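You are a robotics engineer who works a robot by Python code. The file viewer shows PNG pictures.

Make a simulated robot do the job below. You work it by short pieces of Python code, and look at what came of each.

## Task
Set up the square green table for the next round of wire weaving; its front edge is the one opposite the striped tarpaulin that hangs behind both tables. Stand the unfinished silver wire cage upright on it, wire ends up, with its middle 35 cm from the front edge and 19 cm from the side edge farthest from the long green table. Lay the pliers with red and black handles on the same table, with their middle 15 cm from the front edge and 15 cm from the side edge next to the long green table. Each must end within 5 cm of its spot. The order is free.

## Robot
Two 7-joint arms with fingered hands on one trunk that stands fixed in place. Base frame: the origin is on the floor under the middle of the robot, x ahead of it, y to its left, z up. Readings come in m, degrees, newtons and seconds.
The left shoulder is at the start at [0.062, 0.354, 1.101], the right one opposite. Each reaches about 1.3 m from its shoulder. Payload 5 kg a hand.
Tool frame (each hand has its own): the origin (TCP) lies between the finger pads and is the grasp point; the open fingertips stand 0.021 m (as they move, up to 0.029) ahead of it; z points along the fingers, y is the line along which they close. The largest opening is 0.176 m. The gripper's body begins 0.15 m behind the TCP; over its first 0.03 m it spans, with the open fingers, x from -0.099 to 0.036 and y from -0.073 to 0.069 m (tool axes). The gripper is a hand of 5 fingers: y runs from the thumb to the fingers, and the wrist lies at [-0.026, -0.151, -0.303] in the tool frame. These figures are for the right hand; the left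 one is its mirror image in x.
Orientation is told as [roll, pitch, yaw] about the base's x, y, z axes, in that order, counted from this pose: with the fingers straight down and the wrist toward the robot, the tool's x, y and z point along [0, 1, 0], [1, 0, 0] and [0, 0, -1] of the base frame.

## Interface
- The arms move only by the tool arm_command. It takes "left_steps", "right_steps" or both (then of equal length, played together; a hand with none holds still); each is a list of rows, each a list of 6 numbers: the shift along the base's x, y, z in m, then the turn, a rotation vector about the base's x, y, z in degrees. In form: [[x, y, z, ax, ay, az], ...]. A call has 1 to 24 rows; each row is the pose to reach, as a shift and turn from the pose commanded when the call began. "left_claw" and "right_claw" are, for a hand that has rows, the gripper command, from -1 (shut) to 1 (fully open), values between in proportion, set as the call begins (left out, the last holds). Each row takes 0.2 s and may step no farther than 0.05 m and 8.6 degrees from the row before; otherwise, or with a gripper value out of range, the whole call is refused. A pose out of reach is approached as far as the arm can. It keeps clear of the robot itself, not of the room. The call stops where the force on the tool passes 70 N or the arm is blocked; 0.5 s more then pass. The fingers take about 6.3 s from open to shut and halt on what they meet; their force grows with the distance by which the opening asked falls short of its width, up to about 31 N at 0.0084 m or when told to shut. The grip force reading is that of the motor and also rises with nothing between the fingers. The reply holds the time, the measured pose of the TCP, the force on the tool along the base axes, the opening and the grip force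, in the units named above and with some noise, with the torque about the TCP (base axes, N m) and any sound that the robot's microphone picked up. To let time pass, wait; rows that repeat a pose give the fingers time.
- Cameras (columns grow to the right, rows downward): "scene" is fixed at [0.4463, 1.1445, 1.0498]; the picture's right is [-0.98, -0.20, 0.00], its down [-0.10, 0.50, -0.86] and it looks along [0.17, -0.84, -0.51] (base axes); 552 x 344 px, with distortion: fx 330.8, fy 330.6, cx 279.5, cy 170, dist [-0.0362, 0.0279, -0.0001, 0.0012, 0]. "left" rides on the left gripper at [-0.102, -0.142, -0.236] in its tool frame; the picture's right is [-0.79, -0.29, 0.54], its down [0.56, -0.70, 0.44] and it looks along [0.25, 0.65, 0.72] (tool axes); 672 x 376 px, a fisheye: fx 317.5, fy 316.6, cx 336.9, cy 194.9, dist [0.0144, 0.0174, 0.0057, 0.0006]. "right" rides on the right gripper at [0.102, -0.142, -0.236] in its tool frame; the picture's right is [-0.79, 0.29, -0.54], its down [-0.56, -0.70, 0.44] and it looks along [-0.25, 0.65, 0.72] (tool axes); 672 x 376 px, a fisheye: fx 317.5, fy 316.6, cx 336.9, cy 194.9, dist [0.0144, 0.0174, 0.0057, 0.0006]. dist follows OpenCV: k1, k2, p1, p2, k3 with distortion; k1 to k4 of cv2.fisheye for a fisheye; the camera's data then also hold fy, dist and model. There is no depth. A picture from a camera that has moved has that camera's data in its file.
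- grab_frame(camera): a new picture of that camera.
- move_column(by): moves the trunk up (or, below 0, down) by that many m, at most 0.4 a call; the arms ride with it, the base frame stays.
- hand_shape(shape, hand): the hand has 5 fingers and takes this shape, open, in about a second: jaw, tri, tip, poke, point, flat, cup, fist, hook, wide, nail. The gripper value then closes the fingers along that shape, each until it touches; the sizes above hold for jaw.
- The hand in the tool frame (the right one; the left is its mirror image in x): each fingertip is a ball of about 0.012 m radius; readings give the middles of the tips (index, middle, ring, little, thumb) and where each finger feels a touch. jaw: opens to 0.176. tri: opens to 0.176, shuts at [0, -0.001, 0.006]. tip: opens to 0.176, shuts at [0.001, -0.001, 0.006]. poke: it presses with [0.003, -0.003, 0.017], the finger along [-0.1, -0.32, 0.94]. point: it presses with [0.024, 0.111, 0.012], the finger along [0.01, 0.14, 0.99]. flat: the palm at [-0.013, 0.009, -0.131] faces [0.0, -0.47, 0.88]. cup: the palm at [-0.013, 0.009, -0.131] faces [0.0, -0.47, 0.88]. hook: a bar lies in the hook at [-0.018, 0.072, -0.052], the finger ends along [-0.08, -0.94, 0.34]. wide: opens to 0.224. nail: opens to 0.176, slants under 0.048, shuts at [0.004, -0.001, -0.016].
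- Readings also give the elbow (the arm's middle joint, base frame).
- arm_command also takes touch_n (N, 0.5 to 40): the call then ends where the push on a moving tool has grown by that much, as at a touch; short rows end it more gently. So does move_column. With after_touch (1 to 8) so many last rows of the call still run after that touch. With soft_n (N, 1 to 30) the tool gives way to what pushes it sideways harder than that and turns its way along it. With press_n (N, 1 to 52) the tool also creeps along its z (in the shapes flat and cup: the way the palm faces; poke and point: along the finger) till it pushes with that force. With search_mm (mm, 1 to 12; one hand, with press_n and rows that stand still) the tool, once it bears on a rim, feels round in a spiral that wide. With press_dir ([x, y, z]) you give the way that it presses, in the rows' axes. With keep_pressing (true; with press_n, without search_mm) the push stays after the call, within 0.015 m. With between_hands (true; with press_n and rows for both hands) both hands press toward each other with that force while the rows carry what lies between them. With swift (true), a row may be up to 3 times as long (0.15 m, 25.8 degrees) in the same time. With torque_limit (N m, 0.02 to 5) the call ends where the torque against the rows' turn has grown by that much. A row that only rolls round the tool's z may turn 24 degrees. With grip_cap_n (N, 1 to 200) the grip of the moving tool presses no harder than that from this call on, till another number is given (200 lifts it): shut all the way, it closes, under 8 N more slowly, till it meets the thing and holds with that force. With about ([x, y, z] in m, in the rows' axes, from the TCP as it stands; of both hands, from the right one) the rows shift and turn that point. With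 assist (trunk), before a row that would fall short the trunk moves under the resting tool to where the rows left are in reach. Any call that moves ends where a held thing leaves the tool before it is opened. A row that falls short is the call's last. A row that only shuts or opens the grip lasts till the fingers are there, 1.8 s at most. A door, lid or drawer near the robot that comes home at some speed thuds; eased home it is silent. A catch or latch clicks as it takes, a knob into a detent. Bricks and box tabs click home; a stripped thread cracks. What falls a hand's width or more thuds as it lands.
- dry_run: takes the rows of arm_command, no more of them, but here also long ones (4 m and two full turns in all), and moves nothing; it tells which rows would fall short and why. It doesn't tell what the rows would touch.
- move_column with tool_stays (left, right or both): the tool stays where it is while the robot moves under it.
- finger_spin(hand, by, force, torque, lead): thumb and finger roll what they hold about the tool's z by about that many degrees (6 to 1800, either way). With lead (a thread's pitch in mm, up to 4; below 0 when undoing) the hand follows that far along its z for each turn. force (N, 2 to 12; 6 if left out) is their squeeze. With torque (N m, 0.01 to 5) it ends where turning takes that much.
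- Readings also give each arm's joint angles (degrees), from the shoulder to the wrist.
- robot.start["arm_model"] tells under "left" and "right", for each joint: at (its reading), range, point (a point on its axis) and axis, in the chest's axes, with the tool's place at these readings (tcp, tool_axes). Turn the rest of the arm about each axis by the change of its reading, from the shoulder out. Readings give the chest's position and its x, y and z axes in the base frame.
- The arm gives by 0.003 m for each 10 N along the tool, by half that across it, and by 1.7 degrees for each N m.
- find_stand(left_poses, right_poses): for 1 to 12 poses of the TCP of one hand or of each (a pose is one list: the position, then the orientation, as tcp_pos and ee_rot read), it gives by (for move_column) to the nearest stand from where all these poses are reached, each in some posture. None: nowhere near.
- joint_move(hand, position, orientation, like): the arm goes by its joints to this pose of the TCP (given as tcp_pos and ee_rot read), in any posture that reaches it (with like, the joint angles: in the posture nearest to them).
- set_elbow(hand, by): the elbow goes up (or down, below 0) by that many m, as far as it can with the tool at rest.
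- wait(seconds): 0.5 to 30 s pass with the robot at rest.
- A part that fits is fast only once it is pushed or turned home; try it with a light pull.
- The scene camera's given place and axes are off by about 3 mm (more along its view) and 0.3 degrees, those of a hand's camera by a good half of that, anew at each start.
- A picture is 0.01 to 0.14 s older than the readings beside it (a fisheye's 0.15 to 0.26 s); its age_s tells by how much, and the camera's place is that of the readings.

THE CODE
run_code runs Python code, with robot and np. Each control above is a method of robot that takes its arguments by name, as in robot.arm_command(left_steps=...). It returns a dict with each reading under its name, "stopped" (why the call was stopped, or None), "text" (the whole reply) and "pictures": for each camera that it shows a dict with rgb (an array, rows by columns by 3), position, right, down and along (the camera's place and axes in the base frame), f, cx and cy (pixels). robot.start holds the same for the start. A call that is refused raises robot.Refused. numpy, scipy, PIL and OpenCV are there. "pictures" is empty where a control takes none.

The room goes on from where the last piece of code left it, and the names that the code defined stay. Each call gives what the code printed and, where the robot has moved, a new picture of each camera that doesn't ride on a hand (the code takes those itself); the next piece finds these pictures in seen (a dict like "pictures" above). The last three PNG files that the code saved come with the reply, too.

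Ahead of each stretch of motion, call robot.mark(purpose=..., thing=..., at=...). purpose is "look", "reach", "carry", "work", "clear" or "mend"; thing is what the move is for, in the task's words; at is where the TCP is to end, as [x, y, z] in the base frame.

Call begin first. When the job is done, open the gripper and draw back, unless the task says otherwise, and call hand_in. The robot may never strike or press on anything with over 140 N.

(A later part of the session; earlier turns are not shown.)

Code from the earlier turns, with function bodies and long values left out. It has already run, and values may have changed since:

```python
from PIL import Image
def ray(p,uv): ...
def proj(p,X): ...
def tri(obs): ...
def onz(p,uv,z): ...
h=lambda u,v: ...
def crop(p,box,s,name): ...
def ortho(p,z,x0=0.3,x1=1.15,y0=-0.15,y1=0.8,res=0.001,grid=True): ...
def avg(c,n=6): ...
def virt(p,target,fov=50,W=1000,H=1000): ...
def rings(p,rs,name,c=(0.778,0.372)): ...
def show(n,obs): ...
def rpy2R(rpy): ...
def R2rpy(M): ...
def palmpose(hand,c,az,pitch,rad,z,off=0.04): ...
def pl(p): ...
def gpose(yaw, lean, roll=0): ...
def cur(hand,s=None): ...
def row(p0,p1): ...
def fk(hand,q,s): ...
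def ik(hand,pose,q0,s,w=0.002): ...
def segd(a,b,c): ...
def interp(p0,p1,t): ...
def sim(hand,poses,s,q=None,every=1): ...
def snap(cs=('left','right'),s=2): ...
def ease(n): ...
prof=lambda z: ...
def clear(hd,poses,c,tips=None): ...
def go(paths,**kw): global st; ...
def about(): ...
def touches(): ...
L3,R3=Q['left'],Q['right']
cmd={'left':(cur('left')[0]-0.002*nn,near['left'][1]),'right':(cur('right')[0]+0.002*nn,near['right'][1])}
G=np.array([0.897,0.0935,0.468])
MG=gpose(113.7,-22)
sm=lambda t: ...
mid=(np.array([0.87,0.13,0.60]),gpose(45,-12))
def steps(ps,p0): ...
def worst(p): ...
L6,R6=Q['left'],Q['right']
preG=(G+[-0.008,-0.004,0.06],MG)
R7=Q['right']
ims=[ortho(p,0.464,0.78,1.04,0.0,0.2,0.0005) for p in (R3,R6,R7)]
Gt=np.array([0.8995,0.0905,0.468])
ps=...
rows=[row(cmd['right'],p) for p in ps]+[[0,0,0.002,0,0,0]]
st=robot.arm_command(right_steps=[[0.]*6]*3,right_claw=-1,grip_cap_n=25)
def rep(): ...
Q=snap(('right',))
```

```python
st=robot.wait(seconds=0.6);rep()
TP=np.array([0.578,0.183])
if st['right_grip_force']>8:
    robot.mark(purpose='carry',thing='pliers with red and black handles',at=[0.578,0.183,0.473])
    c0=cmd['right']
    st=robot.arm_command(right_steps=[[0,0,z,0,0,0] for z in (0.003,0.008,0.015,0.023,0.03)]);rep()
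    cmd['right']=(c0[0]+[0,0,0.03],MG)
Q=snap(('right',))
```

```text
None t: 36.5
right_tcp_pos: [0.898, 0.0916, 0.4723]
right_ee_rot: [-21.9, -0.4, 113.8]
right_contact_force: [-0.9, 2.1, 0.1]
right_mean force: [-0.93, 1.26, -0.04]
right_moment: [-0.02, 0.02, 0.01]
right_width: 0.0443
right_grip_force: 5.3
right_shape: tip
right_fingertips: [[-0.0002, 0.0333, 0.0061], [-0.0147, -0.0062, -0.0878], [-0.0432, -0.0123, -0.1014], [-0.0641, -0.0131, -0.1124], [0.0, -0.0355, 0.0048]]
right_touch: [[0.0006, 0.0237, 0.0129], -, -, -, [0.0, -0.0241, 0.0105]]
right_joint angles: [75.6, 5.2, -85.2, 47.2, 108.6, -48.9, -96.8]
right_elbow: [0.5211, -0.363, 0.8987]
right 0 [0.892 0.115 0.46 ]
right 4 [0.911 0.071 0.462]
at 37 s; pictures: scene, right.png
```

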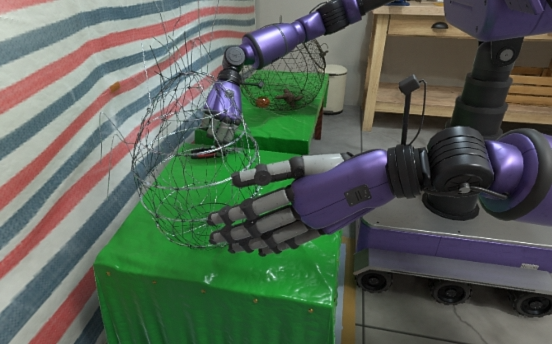

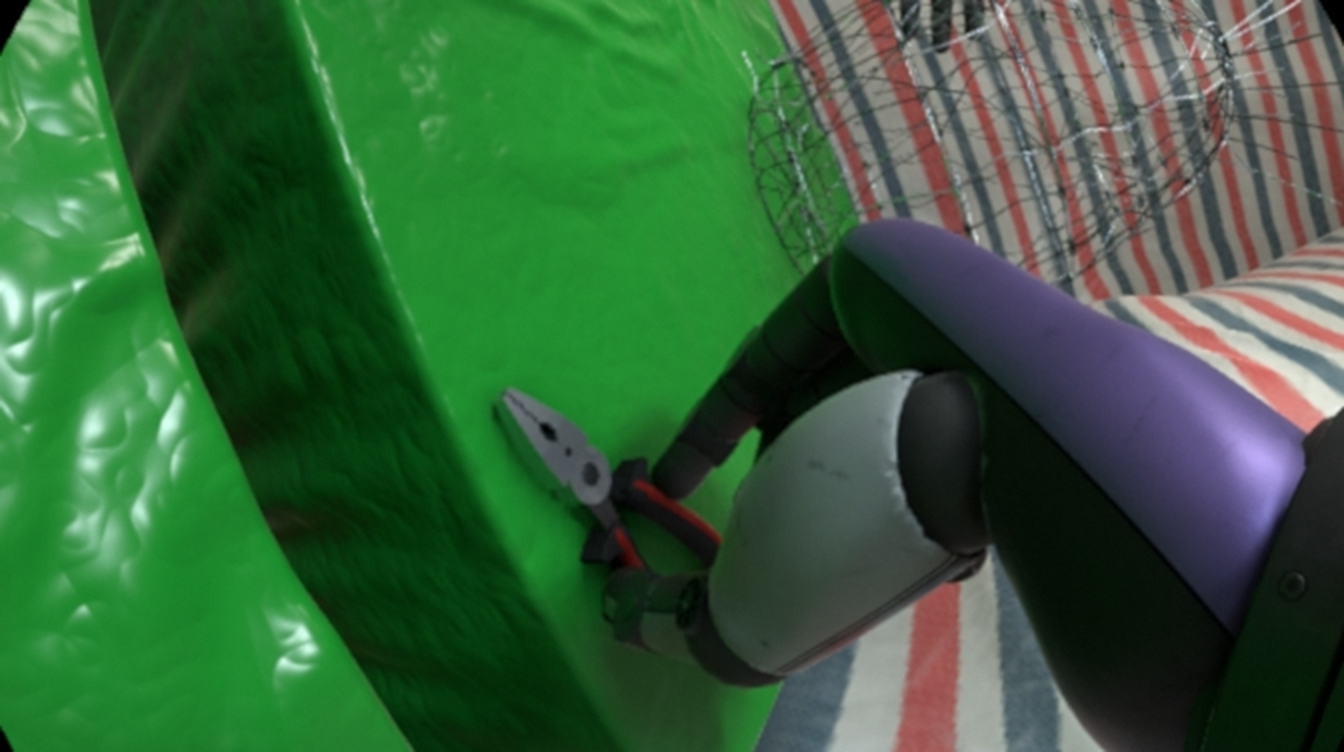

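```python
robot.mark(purpose='carry',thing='pliers with red and black handles',at=[0.578,0.183,0.473])
g0=cur('right')[0]
st=robot.arm_command(right_steps=[[0,0,z,0,0,0] for z in (0.002,0.004,0.007,0.010,0.013)]);rep()
Q=snap(('right',))
```

```text
stopped in row 5 (right hand): the held thing left the tool; the commanded pose is now the measured one t: 37.8
right_tcp_pos: [0.8974, 0.0922, 0.4851]
right_ee_rot: [-21.9, -0.3, 113.8]
right_contact_force: [-0.6, 0.7, 0.7]
right_moment: [-0.06, -0.01, -0.06]
right_width: 0.034
right_grip_force: 0.0
right_shape: tip
right_fingertips: [[0.001, 0.028, 0.0069], [-0.0142, -0.0071, -0.084], [-0.0434, -0.0132, -0.0985], [-0.0631, -0.0139, -0.1086], [0.0003, -0.03, 0.0049]]
right_joint angles: [76.3, 5.9, -85.1, 49.0, 107.9, -49.1, -95.1]
right_elbow: [0.5246, -0.3679, 0.9058]
right joints allow a turn about the tool's z of: [30.0, -20.0]
stopped in row 5 (right hand): the held thing left the tool; the commanded pose is now the measured one
at 39 s; pictures: scene, right.png
```

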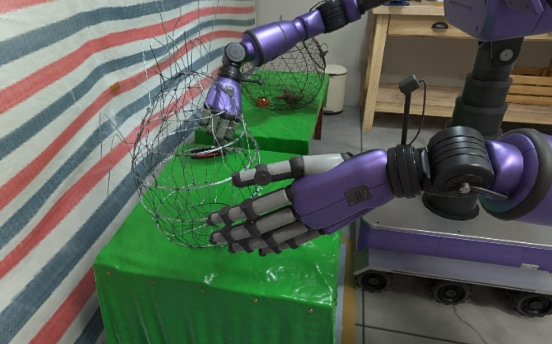

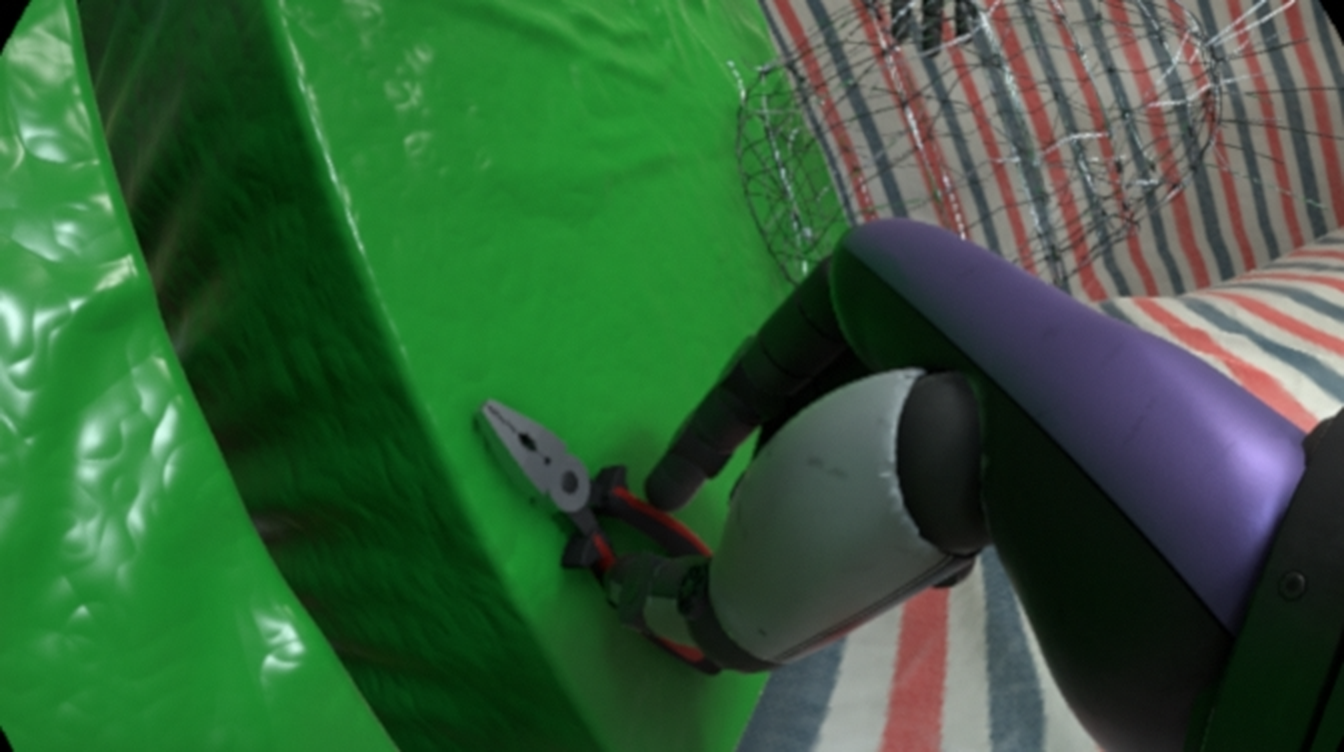

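```python
R8=robot.grab_frame(camera='right')['pictures']['right']
ims=[ortho(p,0.461,0.80,0.98,0.02,0.16,0.0003) for p in (R6,R7,R8)]
Image.fromarray(np.hstack(ims)).save('a.png')
print('pivot',tri([(R7,h(519,507)),(R3,h(1135,240)),(R6,h(521,656)),(R8,h(569,483))]))
print(onz(R7,h(519,507),0.464),onz(R8,h(569,483),0.464),onz(R7,h(443,438),0.463),onz(R8,h(487,404),0.463))
for roll in (0,-1.5,-2,-2.5):
    M=gpose(113.7,-20,roll)
    print(roll,R2rpy(M).round(1),(M@[0,0.034,0.0072]).round(4),(M@[0,-0.036,0.0048]).round(4))
print(robot.dry_run(right_steps=[row(cur('right'),(np.array([0.895,0.09,0.466]),gpose(113.7,-20,-2)))])['text'])
```

```text
pivot (array([0.858 , 0.0722, 0.4632]), [0.0008, 0.0027, 0.0006, 0.0026])
[0.8585 0.0722 0.464 ] [0.8604 0.0729 0.464 ] [0.8101 0.0506 0.463 ] [0.812  0.0509 0.463 ]
0 [-20.    0.  113.7] [-0.0114  0.0321 -0.0068] [ 0.016  -0.0323 -0.0045]
-1.5 [-20.   -1.5 113.7] [-0.0115  0.0323 -0.0059] [ 0.0159 -0.0322 -0.0055]
-2 [-20.   -2.  113.7] [-0.0115  0.0323 -0.0056] [ 0.0159 -0.0321 -0.0058]
-2.5 [-20.   -2.5 113.7] [-0.0115  0.0324 -0.0053] [ 0.0159 -0.0321 -0.0061]
every row is in reach
right fingertips at the last pose, as now bent (base frame): [[0.887, 0.107, 0.459], [0.885, 0.076, 0.549], [0.907, 0.079, 0.572], [0.921, 0.083, 0.589], [0.903, 0.073, 0.461]]
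at 39 s; pictures: scene, a.png
```

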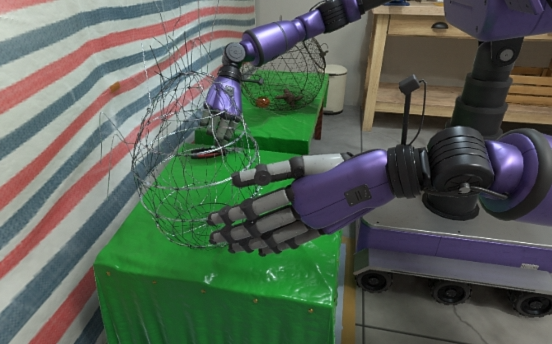

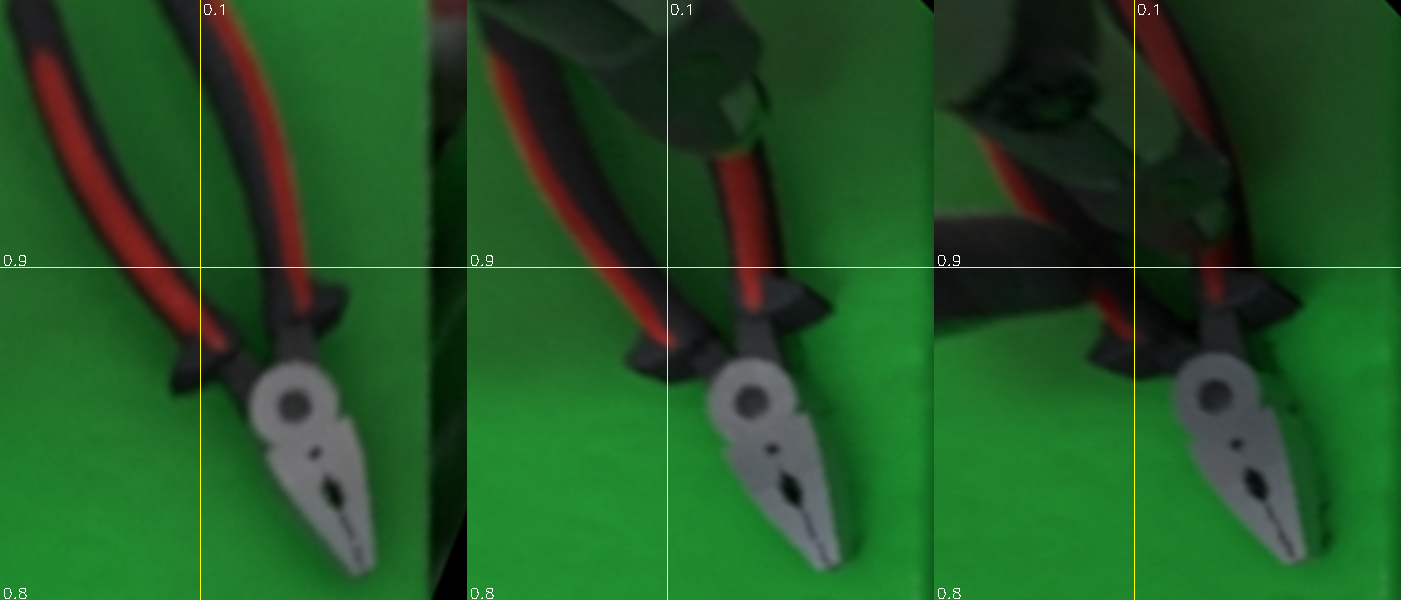

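```python
MG2=gpose(113.7,-20,-1.7)
robot.mark(purpose='mend',thing='pliers with red and black handles',at=[0.899,0.0905,0.47])
cmd['right']=cur('right')
up=(np.array([0.8995,0.0905,0.485]),MG2)
st=robot.arm_command(right_steps=[[0.]*6],right_claw=-0.25);rep()
if st['right_width']<0.056:
    st=robot.wait(seconds=0.8);rep()
if st['right_width']>=0.056:
    ps=[(np.array([0.8995,0.0905,z]),MG2) for z in (0.483,0.481,0.479,0.478,0.478,0.478,0.478,0.478)]
    st=robot.arm_command(right_steps=[row(cmd['right'],p) for p in ps],press_n=5,press_dir=[0,0,-1]);rep()
Q=snap(('right',))
```

```text
None t: 39.9
right_tcp_pos: [0.8962, 0.0934, 0.4844]
right_ee_rot: [-21.9, -0.3, 113.8]
right_contact_force: [-0.5, -0.2, 0.1]
right_mean force: [-0.2, 0.11, 0.13]
right_moment: [0.01, 0.02, -0.01]
right_width: 0.0627
right_grip_force: 0.0
right_shape: tip
right_fingertips: [[-0.0003, 0.0456, 0.0066], [-0.0163, -0.0066, -0.0832], [-0.0444, -0.0134, -0.0972], [-0.0629, -0.0143, -0.108], [-0.0003, -0.0477, 0.005]]
right_joint angles: [76.3, 6.0, -85.1, 49.2, 107.9, -49.0, -95.0]
right_elbow: [0.5243, -0.3715, 0.9058]
right joints allow a turn about the tool's z of: [30.0, -20.0]
None t: 41.8
right_tcp_pos: [0.8976, 0.0911, 0.474]
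right_ee_rot: [-20.1, -1.5, 113.8]
right_contact_force: [1.0, 0.0, 3.4]
right_mean force: [-1.09, -0.31, 5.32]
right_moment: [-0.18, -0.08, 0.0]
right_width: 0.0623
right_grip_force: 0.1
right_shape: tip
right_fingertips: [[0.0, 0.0463, 0.0064], [-0.0147, -0.0071, -0.0825], [-0.0444, -0.0134, -0.0972], [-0.0629, -0.0143, -0.108], [-0.0011, -0.0467, 0.0052]]
right_touch: [-, -, -, -, [0.0064, -0.0532, 0.0208]]
right_joint angles: [75.4, 3.8, -83.2, 43.7, 109.5, -51.8, -98.3]
right_elbow: [0.5214, -0.3527, 0.8971]
right joints allow a turn about the tool's z of: [30.0, -10.0]
right 4 [0.92  0.043 0.451]
at 42 s; pictures: scene, right.png
```

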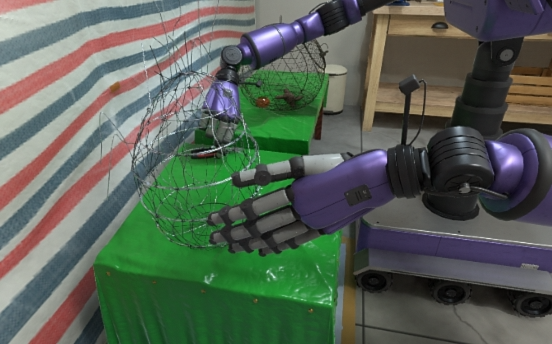

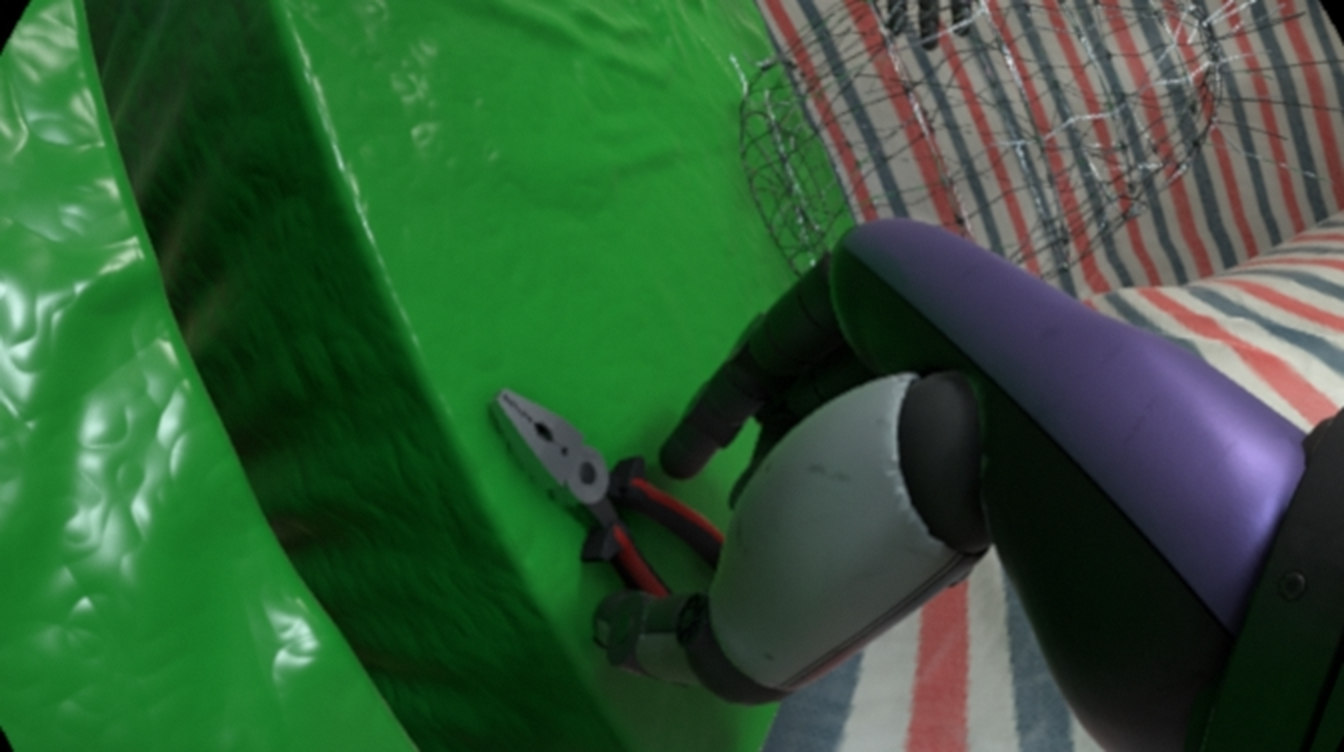

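```python
st=robot.arm_command(right_steps=[[0,0,0.005,0,0,0],[0,0,0.011,0,0,0]])
st=robot.hand_shape(shape='nail',hand='right');rep()
st=robot.arm_command(right_steps=[[0.]*6]*3,right_claw=-0.455);rep()
for i in range(4):
    if st['right_width']>0.051: st=robot.wait(seconds=0.8);rep()
Q=snap(('right',))
crop(Q['right'],(230,170,410,370),5,'a.png')
```

```text
None t: 43.5
right_tcp_pos: [0.8969, 0.0913, 0.4835]
right_ee_rot: [-20.1, -1.9, 113.8]
right_contact_force: [0.8, 0.8, 1.0]
right_moment: [0.01, 0.0, 0.0]
right_width: 0.1684
right_grip_force: 0.0
right_shape: nail
right_fingertips: [[-0.0002, 0.0976, 0.0057], [-0.0161, -0.0072, -0.0821], [-0.0444, -0.0134, -0.0972], [-0.0629, -0.0143, -0.108], [-0.0005, -0.0998, 0.004]]
right_joint angles: [75.7, 4.6, -82.9, 45.0, 109.3, -52.2, -97.4]
right_elbow: [0.5187, -0.3587, 0.9006]
None t: 46.6
right_tcp_pos: [0.897, 0.0912, 0.4834]
right_ee_rot: [-20.1, -1.9, 113.8]
right_contact_force: [0.5, -0.3, -0.6]
right_mean force: [0.15, -0.04, -0.04]
right_moment: [-0.03, 0.01, -0.03]
right_width: 0.0483
right_grip_force: 0.0
right_shape: nail
right_fingertips: [[0.0019, 0.0368, -0.0147], [-0.0157, -0.0069, -0.0825], [-0.0441, -0.0122, -0.0974], [-0.0629, -0.0143, -0.108], [0.0022, -0.0384, -0.016]]
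right_joint angles: [75.7, 4.6, -82.9, 45.0, 109.3, -52.2, -97.4]
right_elbow: [0.5228, -0.3535, 0.9015]
right joints allow a turn about the tool's z of: [30.0, -20.0]
at 47 s; pictures: scene, right.png, a.png
```

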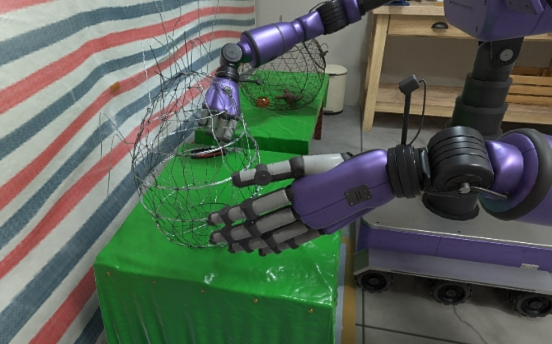

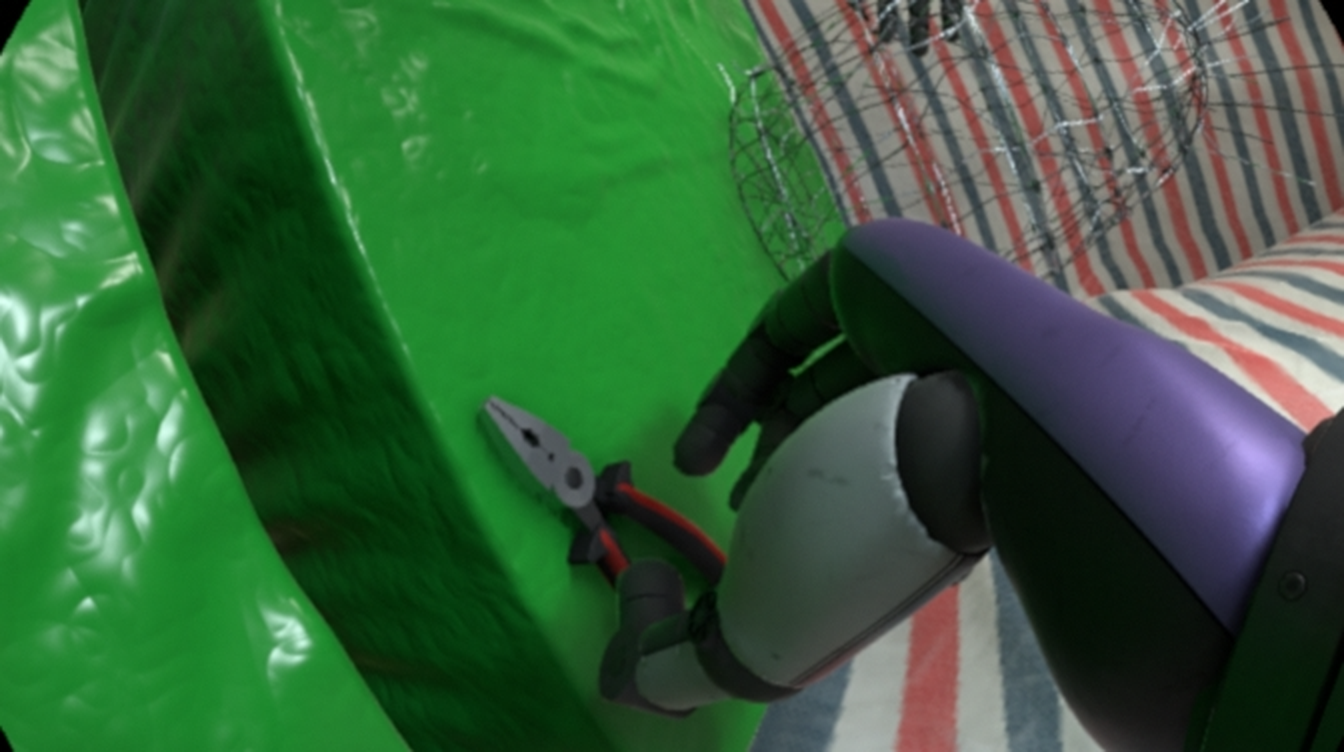

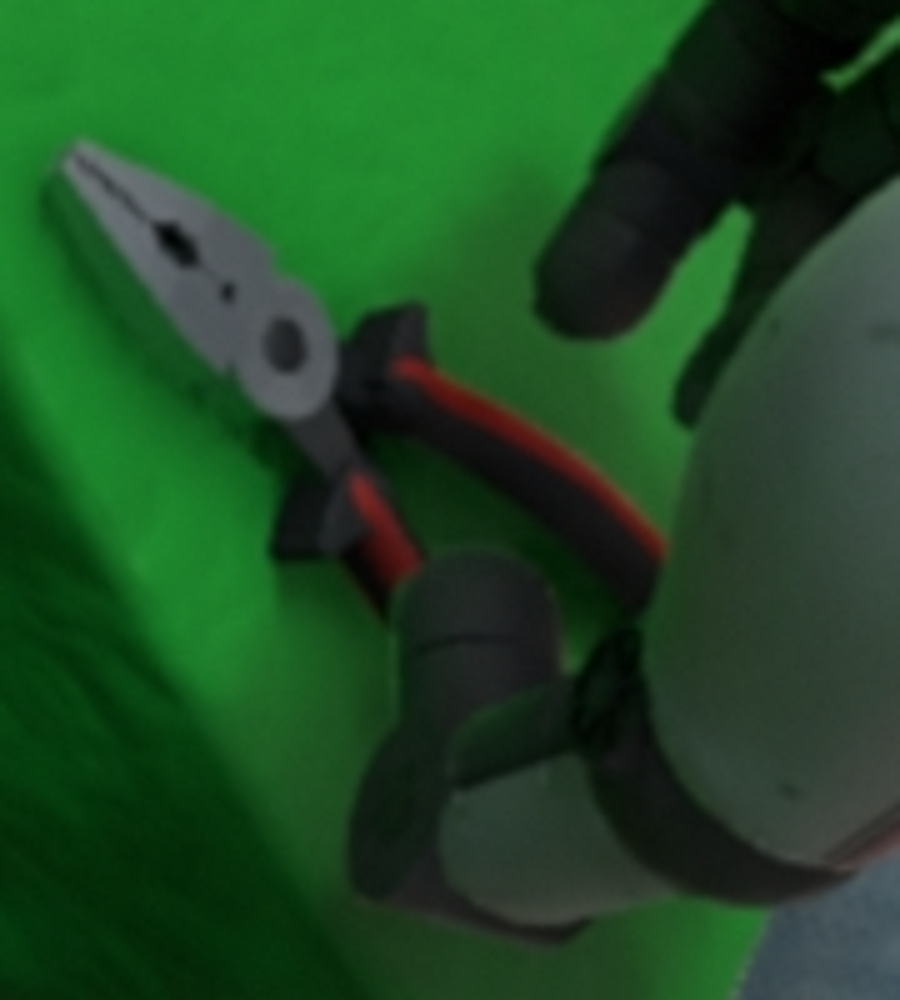

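```python
MG3=gpose(113.7,-20,-1.0)
tc=np.array([0.9025,0.0915,0.4745])-MG3@np.array([0.002,-0.0008,-0.0153]);print(tc)
cmd['right']=(cur('right')[0]+[0.001,-0.0005,0],MG2)
d=robot.dry_run(right_steps=[row(cmd['right'],(tc,MG3)),row(cmd['right'],(tc-[0,0,0.012],MG3))])['text'];print(d)
if d.startswith('every'):
    ps=[]
    for t in (0.15,0.4,0.65,0.85,1,1,1,1,1,1):
        p=interp(cmd['right'],(tc,MG3),min(1,t*2));p[0][2]=cmd['right'][0][2]+(tc[2]-cmd['right'][0][2])*t;ps.append(p)
    st=robot.arm_command(right_steps=[row(cmd['right'],p) for p in ps[:5]]);rep()
    st=robot.arm_command(right_steps=[[0.]*6]*5,press_n=3.5,press_dir=[0,0,-1]);rep()
    Q=snap(('right',))
    crop(Q['right'],(230,170,410,370),5,'a.png')
```

```text
[0.90859489 0.09531001 0.46082279]
every row is in reach
right fingertips at the last pose, as now bent (base frame): [[0.887, 0.127, 0.462], [0.899, 0.082, 0.531], [0.921, 0.086, 0.555], [0.935, 0.09, 0.571], [0.917, 0.058, 0.462]]
None t: 48.0
right_tcp_pos: [0.9089, 0.0945, 0.4601]
right_ee_rot: [-19.9, -1.2, 114.0]
right_contact_force: [0.2, -0.8, -0.4]
right_moment: [-0.03, -0.02, -0.04]
right_width: 0.0483
right_grip_force: 0.0
right_shape: nail
right_fingertips: [[0.0019, 0.0368, -0.0147], [-0.0157, -0.0069, -0.0825], [-0.0441, -0.0122, -0.0974], [-0.0629, -0.0143, -0.108], [0.0029, -0.0384, -0.0163]]
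right_joint angles: [74.8, 0.3, -81.5, 36.7, 109.7, -53.7, -102.3]
right_elbow: [0.5177, -0.3219, 0.8959]
right joints allow a turn about the tool's z of: [40.0, 0.0]
None t: 49.5
right_tcp_pos: [0.9081, 0.0953, 0.4529]
right_ee_rot: [-19.9, -1.2, 114.0]
right_contact_force: [-1.5, 1.2, 0.4]
right_mean force: [0.07, -0.13, -0.19]
right_moment: [0.02, -0.07, 0.01]
right_width: 0.0483
right_grip_force: 0.1
right_shape: nail
right_fingertips: [[0.0019, 0.0368, -0.0147], [-0.0157, -0.0069, -0.0825], [-0.0441, -0.0122, -0.0974], [-0.0629, -0.0143, -0.108], [0.0029, -0.0384, -0.0163]]
right_joint angles: [74.3, -0.2, -81.2, 35.6, 109.6, -53.7, -103.2]
right_elbow: [0.5143, -0.3138, 0.8928]
right joints allow a turn about the tool's z of: [40.0, 0.0]
at 49 s; pictures: scene, right.png, a.png
```

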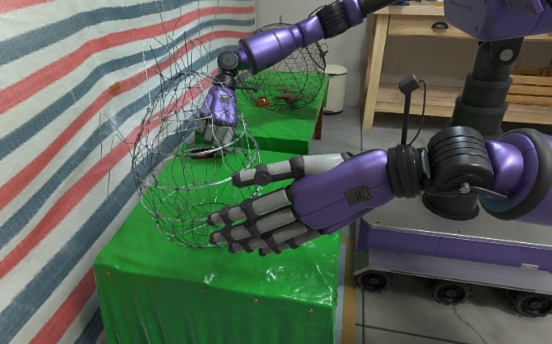

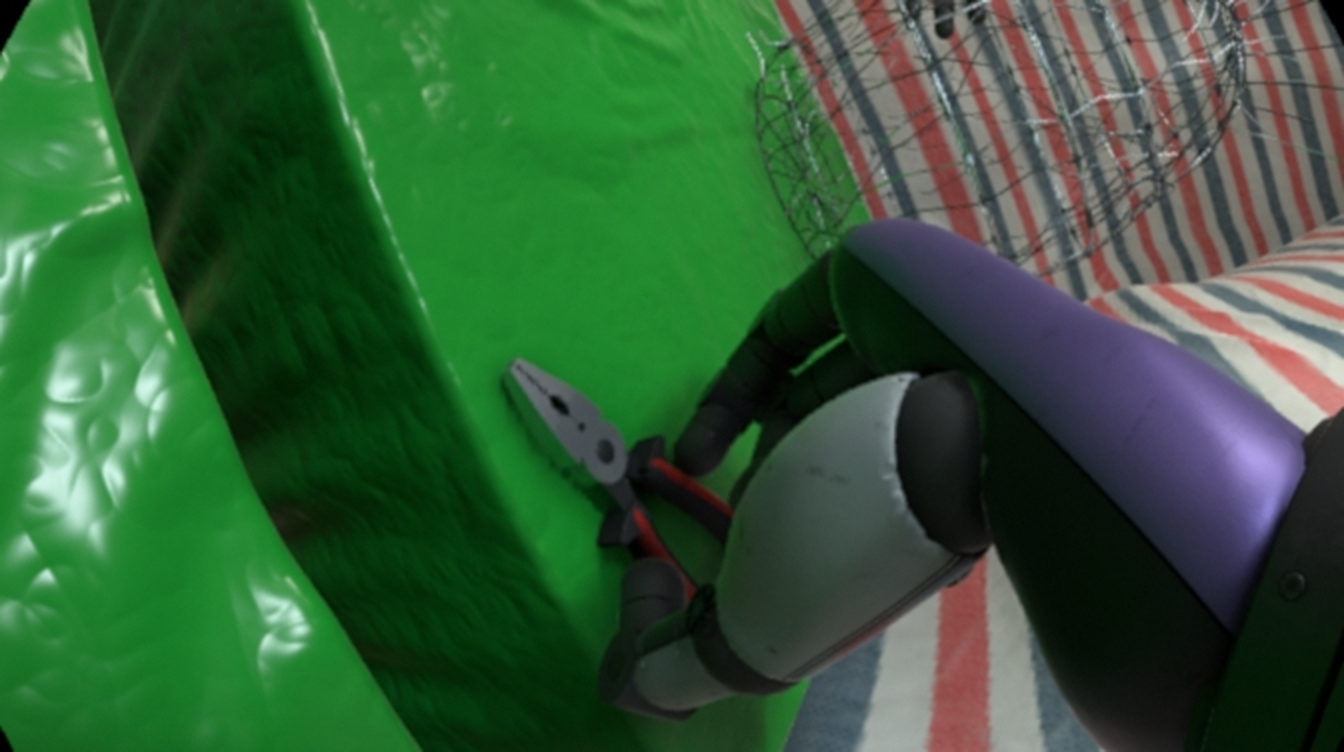

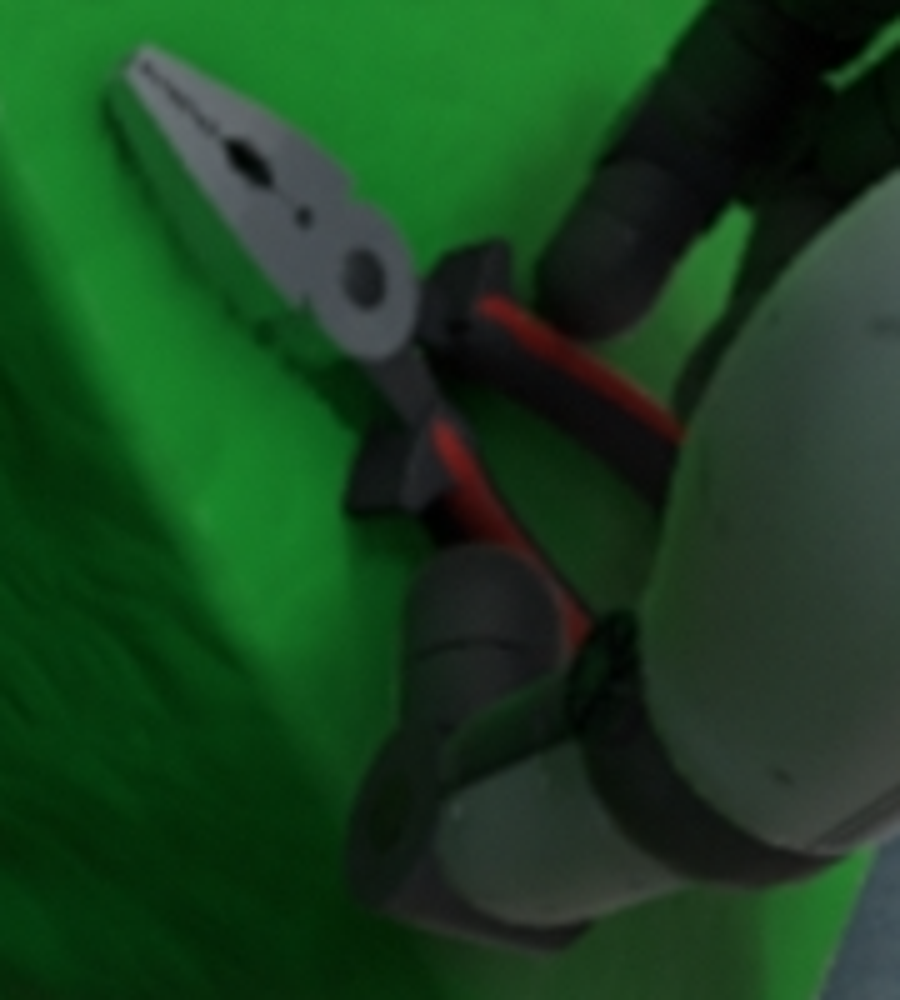

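```python
st=robot.arm_command(right_steps=[[0.]*6]*4,press_n=3.5,press_dir=[0,0,-1]);rep()
if st.get('right_touch') is not None:
    st=robot.arm_command(right_steps=[[0.]*6]*4,press_n=3.5,press_dir=[0,0,-1],right_claw=-1,grip_cap_n=15);rep()
Q=snap(('right',))
crop(Q['right'],(230,170,410,370),5,'a.png')
```

```text
None t: 50.4
right_tcp_pos: [0.9079, 0.096, 0.4522]
right_ee_rot: [-19.9, -1.3, 114.0]
right_contact_force: [-1.0, -0.7, 4.4]
right_mean force: [-0.39, -0.3, 1.79]
right_moment: [-0.02, 0.04, 0.05]
right_width: 0.0483
right_grip_force: 0.2
right_shape: nail
right_fingertips: [[0.0021, 0.0366, -0.0145], [-0.0157, -0.0069, -0.0825], [-0.0441, -0.0122, -0.0974], [-0.0629, -0.0143, -0.108], [0.0029, -0.0384, -0.0163]]
right_touch: [[0.0082, 0.0309, -0.0007], -, -, -, [0.0118, -0.0297, -0.0032]]
right_joint angles: [74.2, -0.6, -80.9, 34.6, 109.7, -54.0, -103.8]
right_elbow: [0.5129, -0.3131, 0.8954]
right joints allow a turn about the tool's z of: [40.0, 0.0]
right 0 [0.888 0.121 0.451]
right 4 [0.909 0.064 0.451]
None t: 52.1
right_tcp_pos: [0.9077, 0.0957, 0.452]
right_ee_rot: [-19.9, -1.3, 113.9]
right_contact_force: [1.6, 1.4, 2.9]
right_mean force: [0.28, 0.82, 3.31]
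right_moment: [0.03, 0.06, -0.01]
right_width: 0.0469
right_grip_force: 14.8
right_shape: nail
right_fingertips: [[0.0034, 0.0347, -0.0148], [-0.0149, -0.006, -0.1007], [-0.0436, -0.0099, -0.113], [-0.0641, -0.0106, -0.1214], [0.0016, -0.0372, -0.0172]]
right_touch: [[-0.0022, 0.0284, -0.0038], -, -, -, [-0.0033, -0.0272, -0.0039]]
right_joint angles: [74.2, -0.4, -80.8, 34.9, 109.6, -53.9, -103.6]
right_elbow: [0.5152, -0.3127, 0.8923]
right joints allow a turn about the tool's z of: [40.0, 0.0]
right 0 [0.897 0.122 0.457]
right 4 [0.92  0.071 0.456]
at 52 s; pictures: scene, right.png, a.png
```

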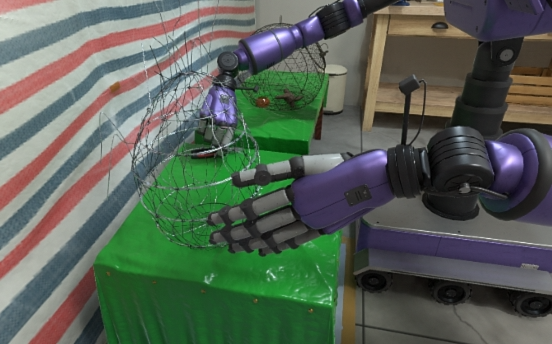

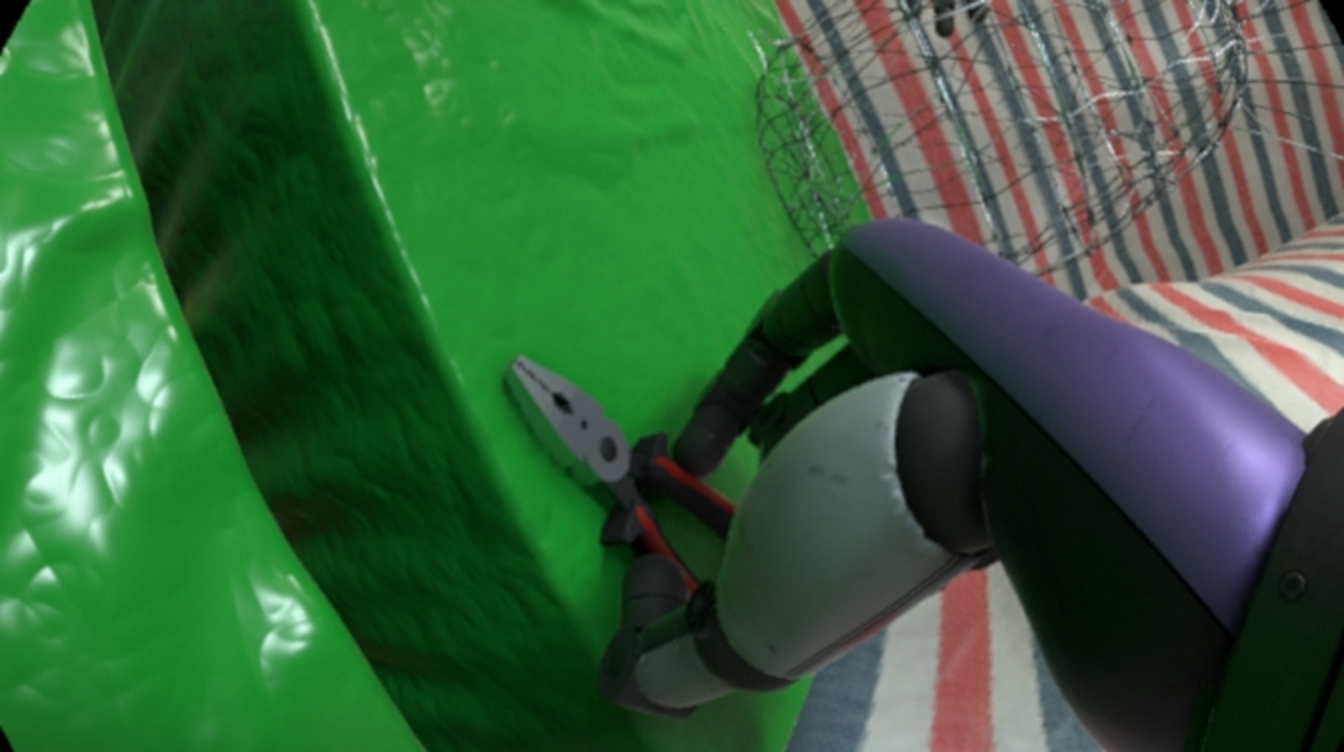

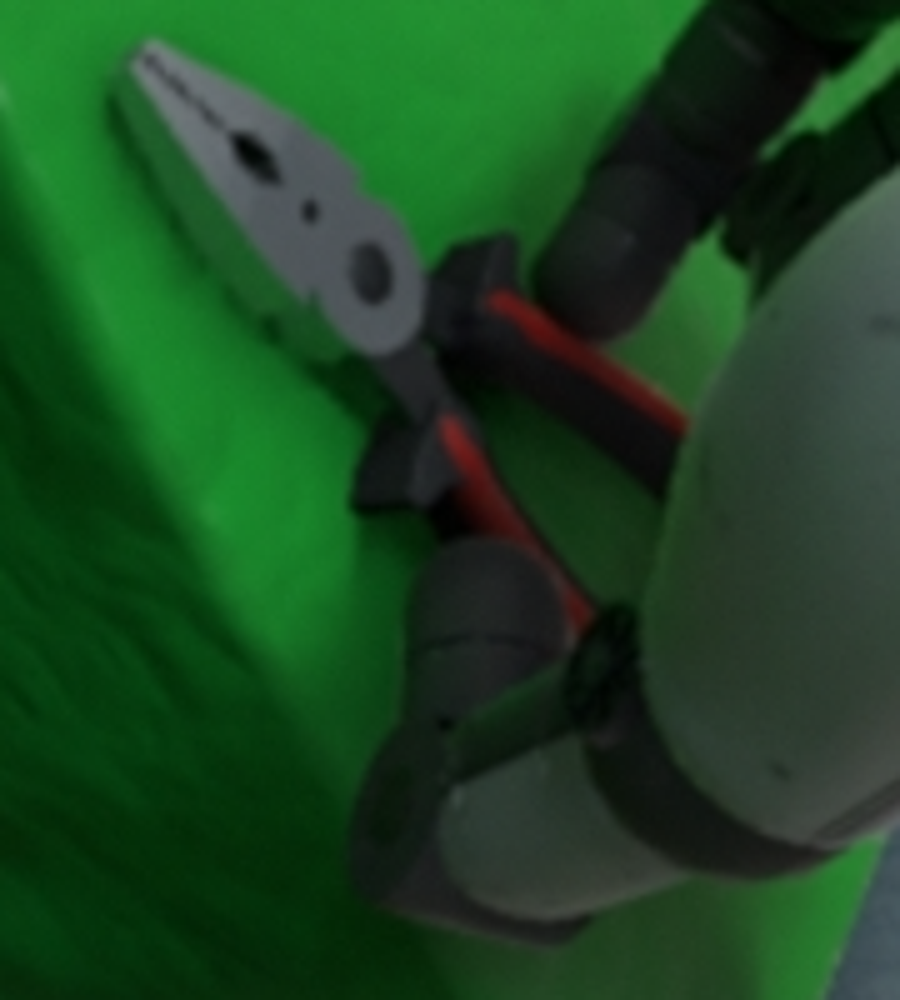

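```python
robot.mark(purpose='carry',thing='pliers with red and black handles',at=[0.583,0.183,0.453])
R9=Q['right'];g0=cur('right')
st=robot.arm_command(right_steps=[[0,0,z,0,0,0] for z in (0.002,0.005,0.009,0.013,0.017)]);rep()
Q=snap(('right',))
crop(Q['right'],(230,170,410,370),5,'a.png')
crop(robot.grab_frame(camera='scene')['pictures']['scene'],(170,110,260,180),10,'b.png')
```

```text
None t: 53.6
right_tcp_pos: [0.9077, 0.0967, 0.4682]
right_ee_rot: [-19.9, -1.1, 113.8]
right_contact_force: [0.0, 0.5, -2.7]
right_moment: [0.02, 0.02, 0.03]
right_width: 0.0459
right_grip_force: 15.4
right_shape: nail
right_fingertips: [[0.0023, 0.0346, -0.0145], [-0.0158, -0.0038, -0.103], [-0.0431, -0.0072, -0.1145], [-0.0648, -0.0091, -0.1228], [0.0036, -0.0344, -0.0172]]
right_touch: [[-0.0031, 0.0259, -0.004], -, -, -, [-0.0046, -0.0247, -0.0031]]
right_joint angles: [74.9, 1.0, -81.0, 38.3, 108.4, -53.8, -100.8]
right_elbow: [0.5192, -0.3256, 0.8965]
right joints allow a turn about the tool's z of: [40.0, -10.0]
right 0 [0.899 0.121 0.474]
right 4 [0.921 0.075 0.472]
at 54 s; pictures: scene, right.png, a.png, b.png
```

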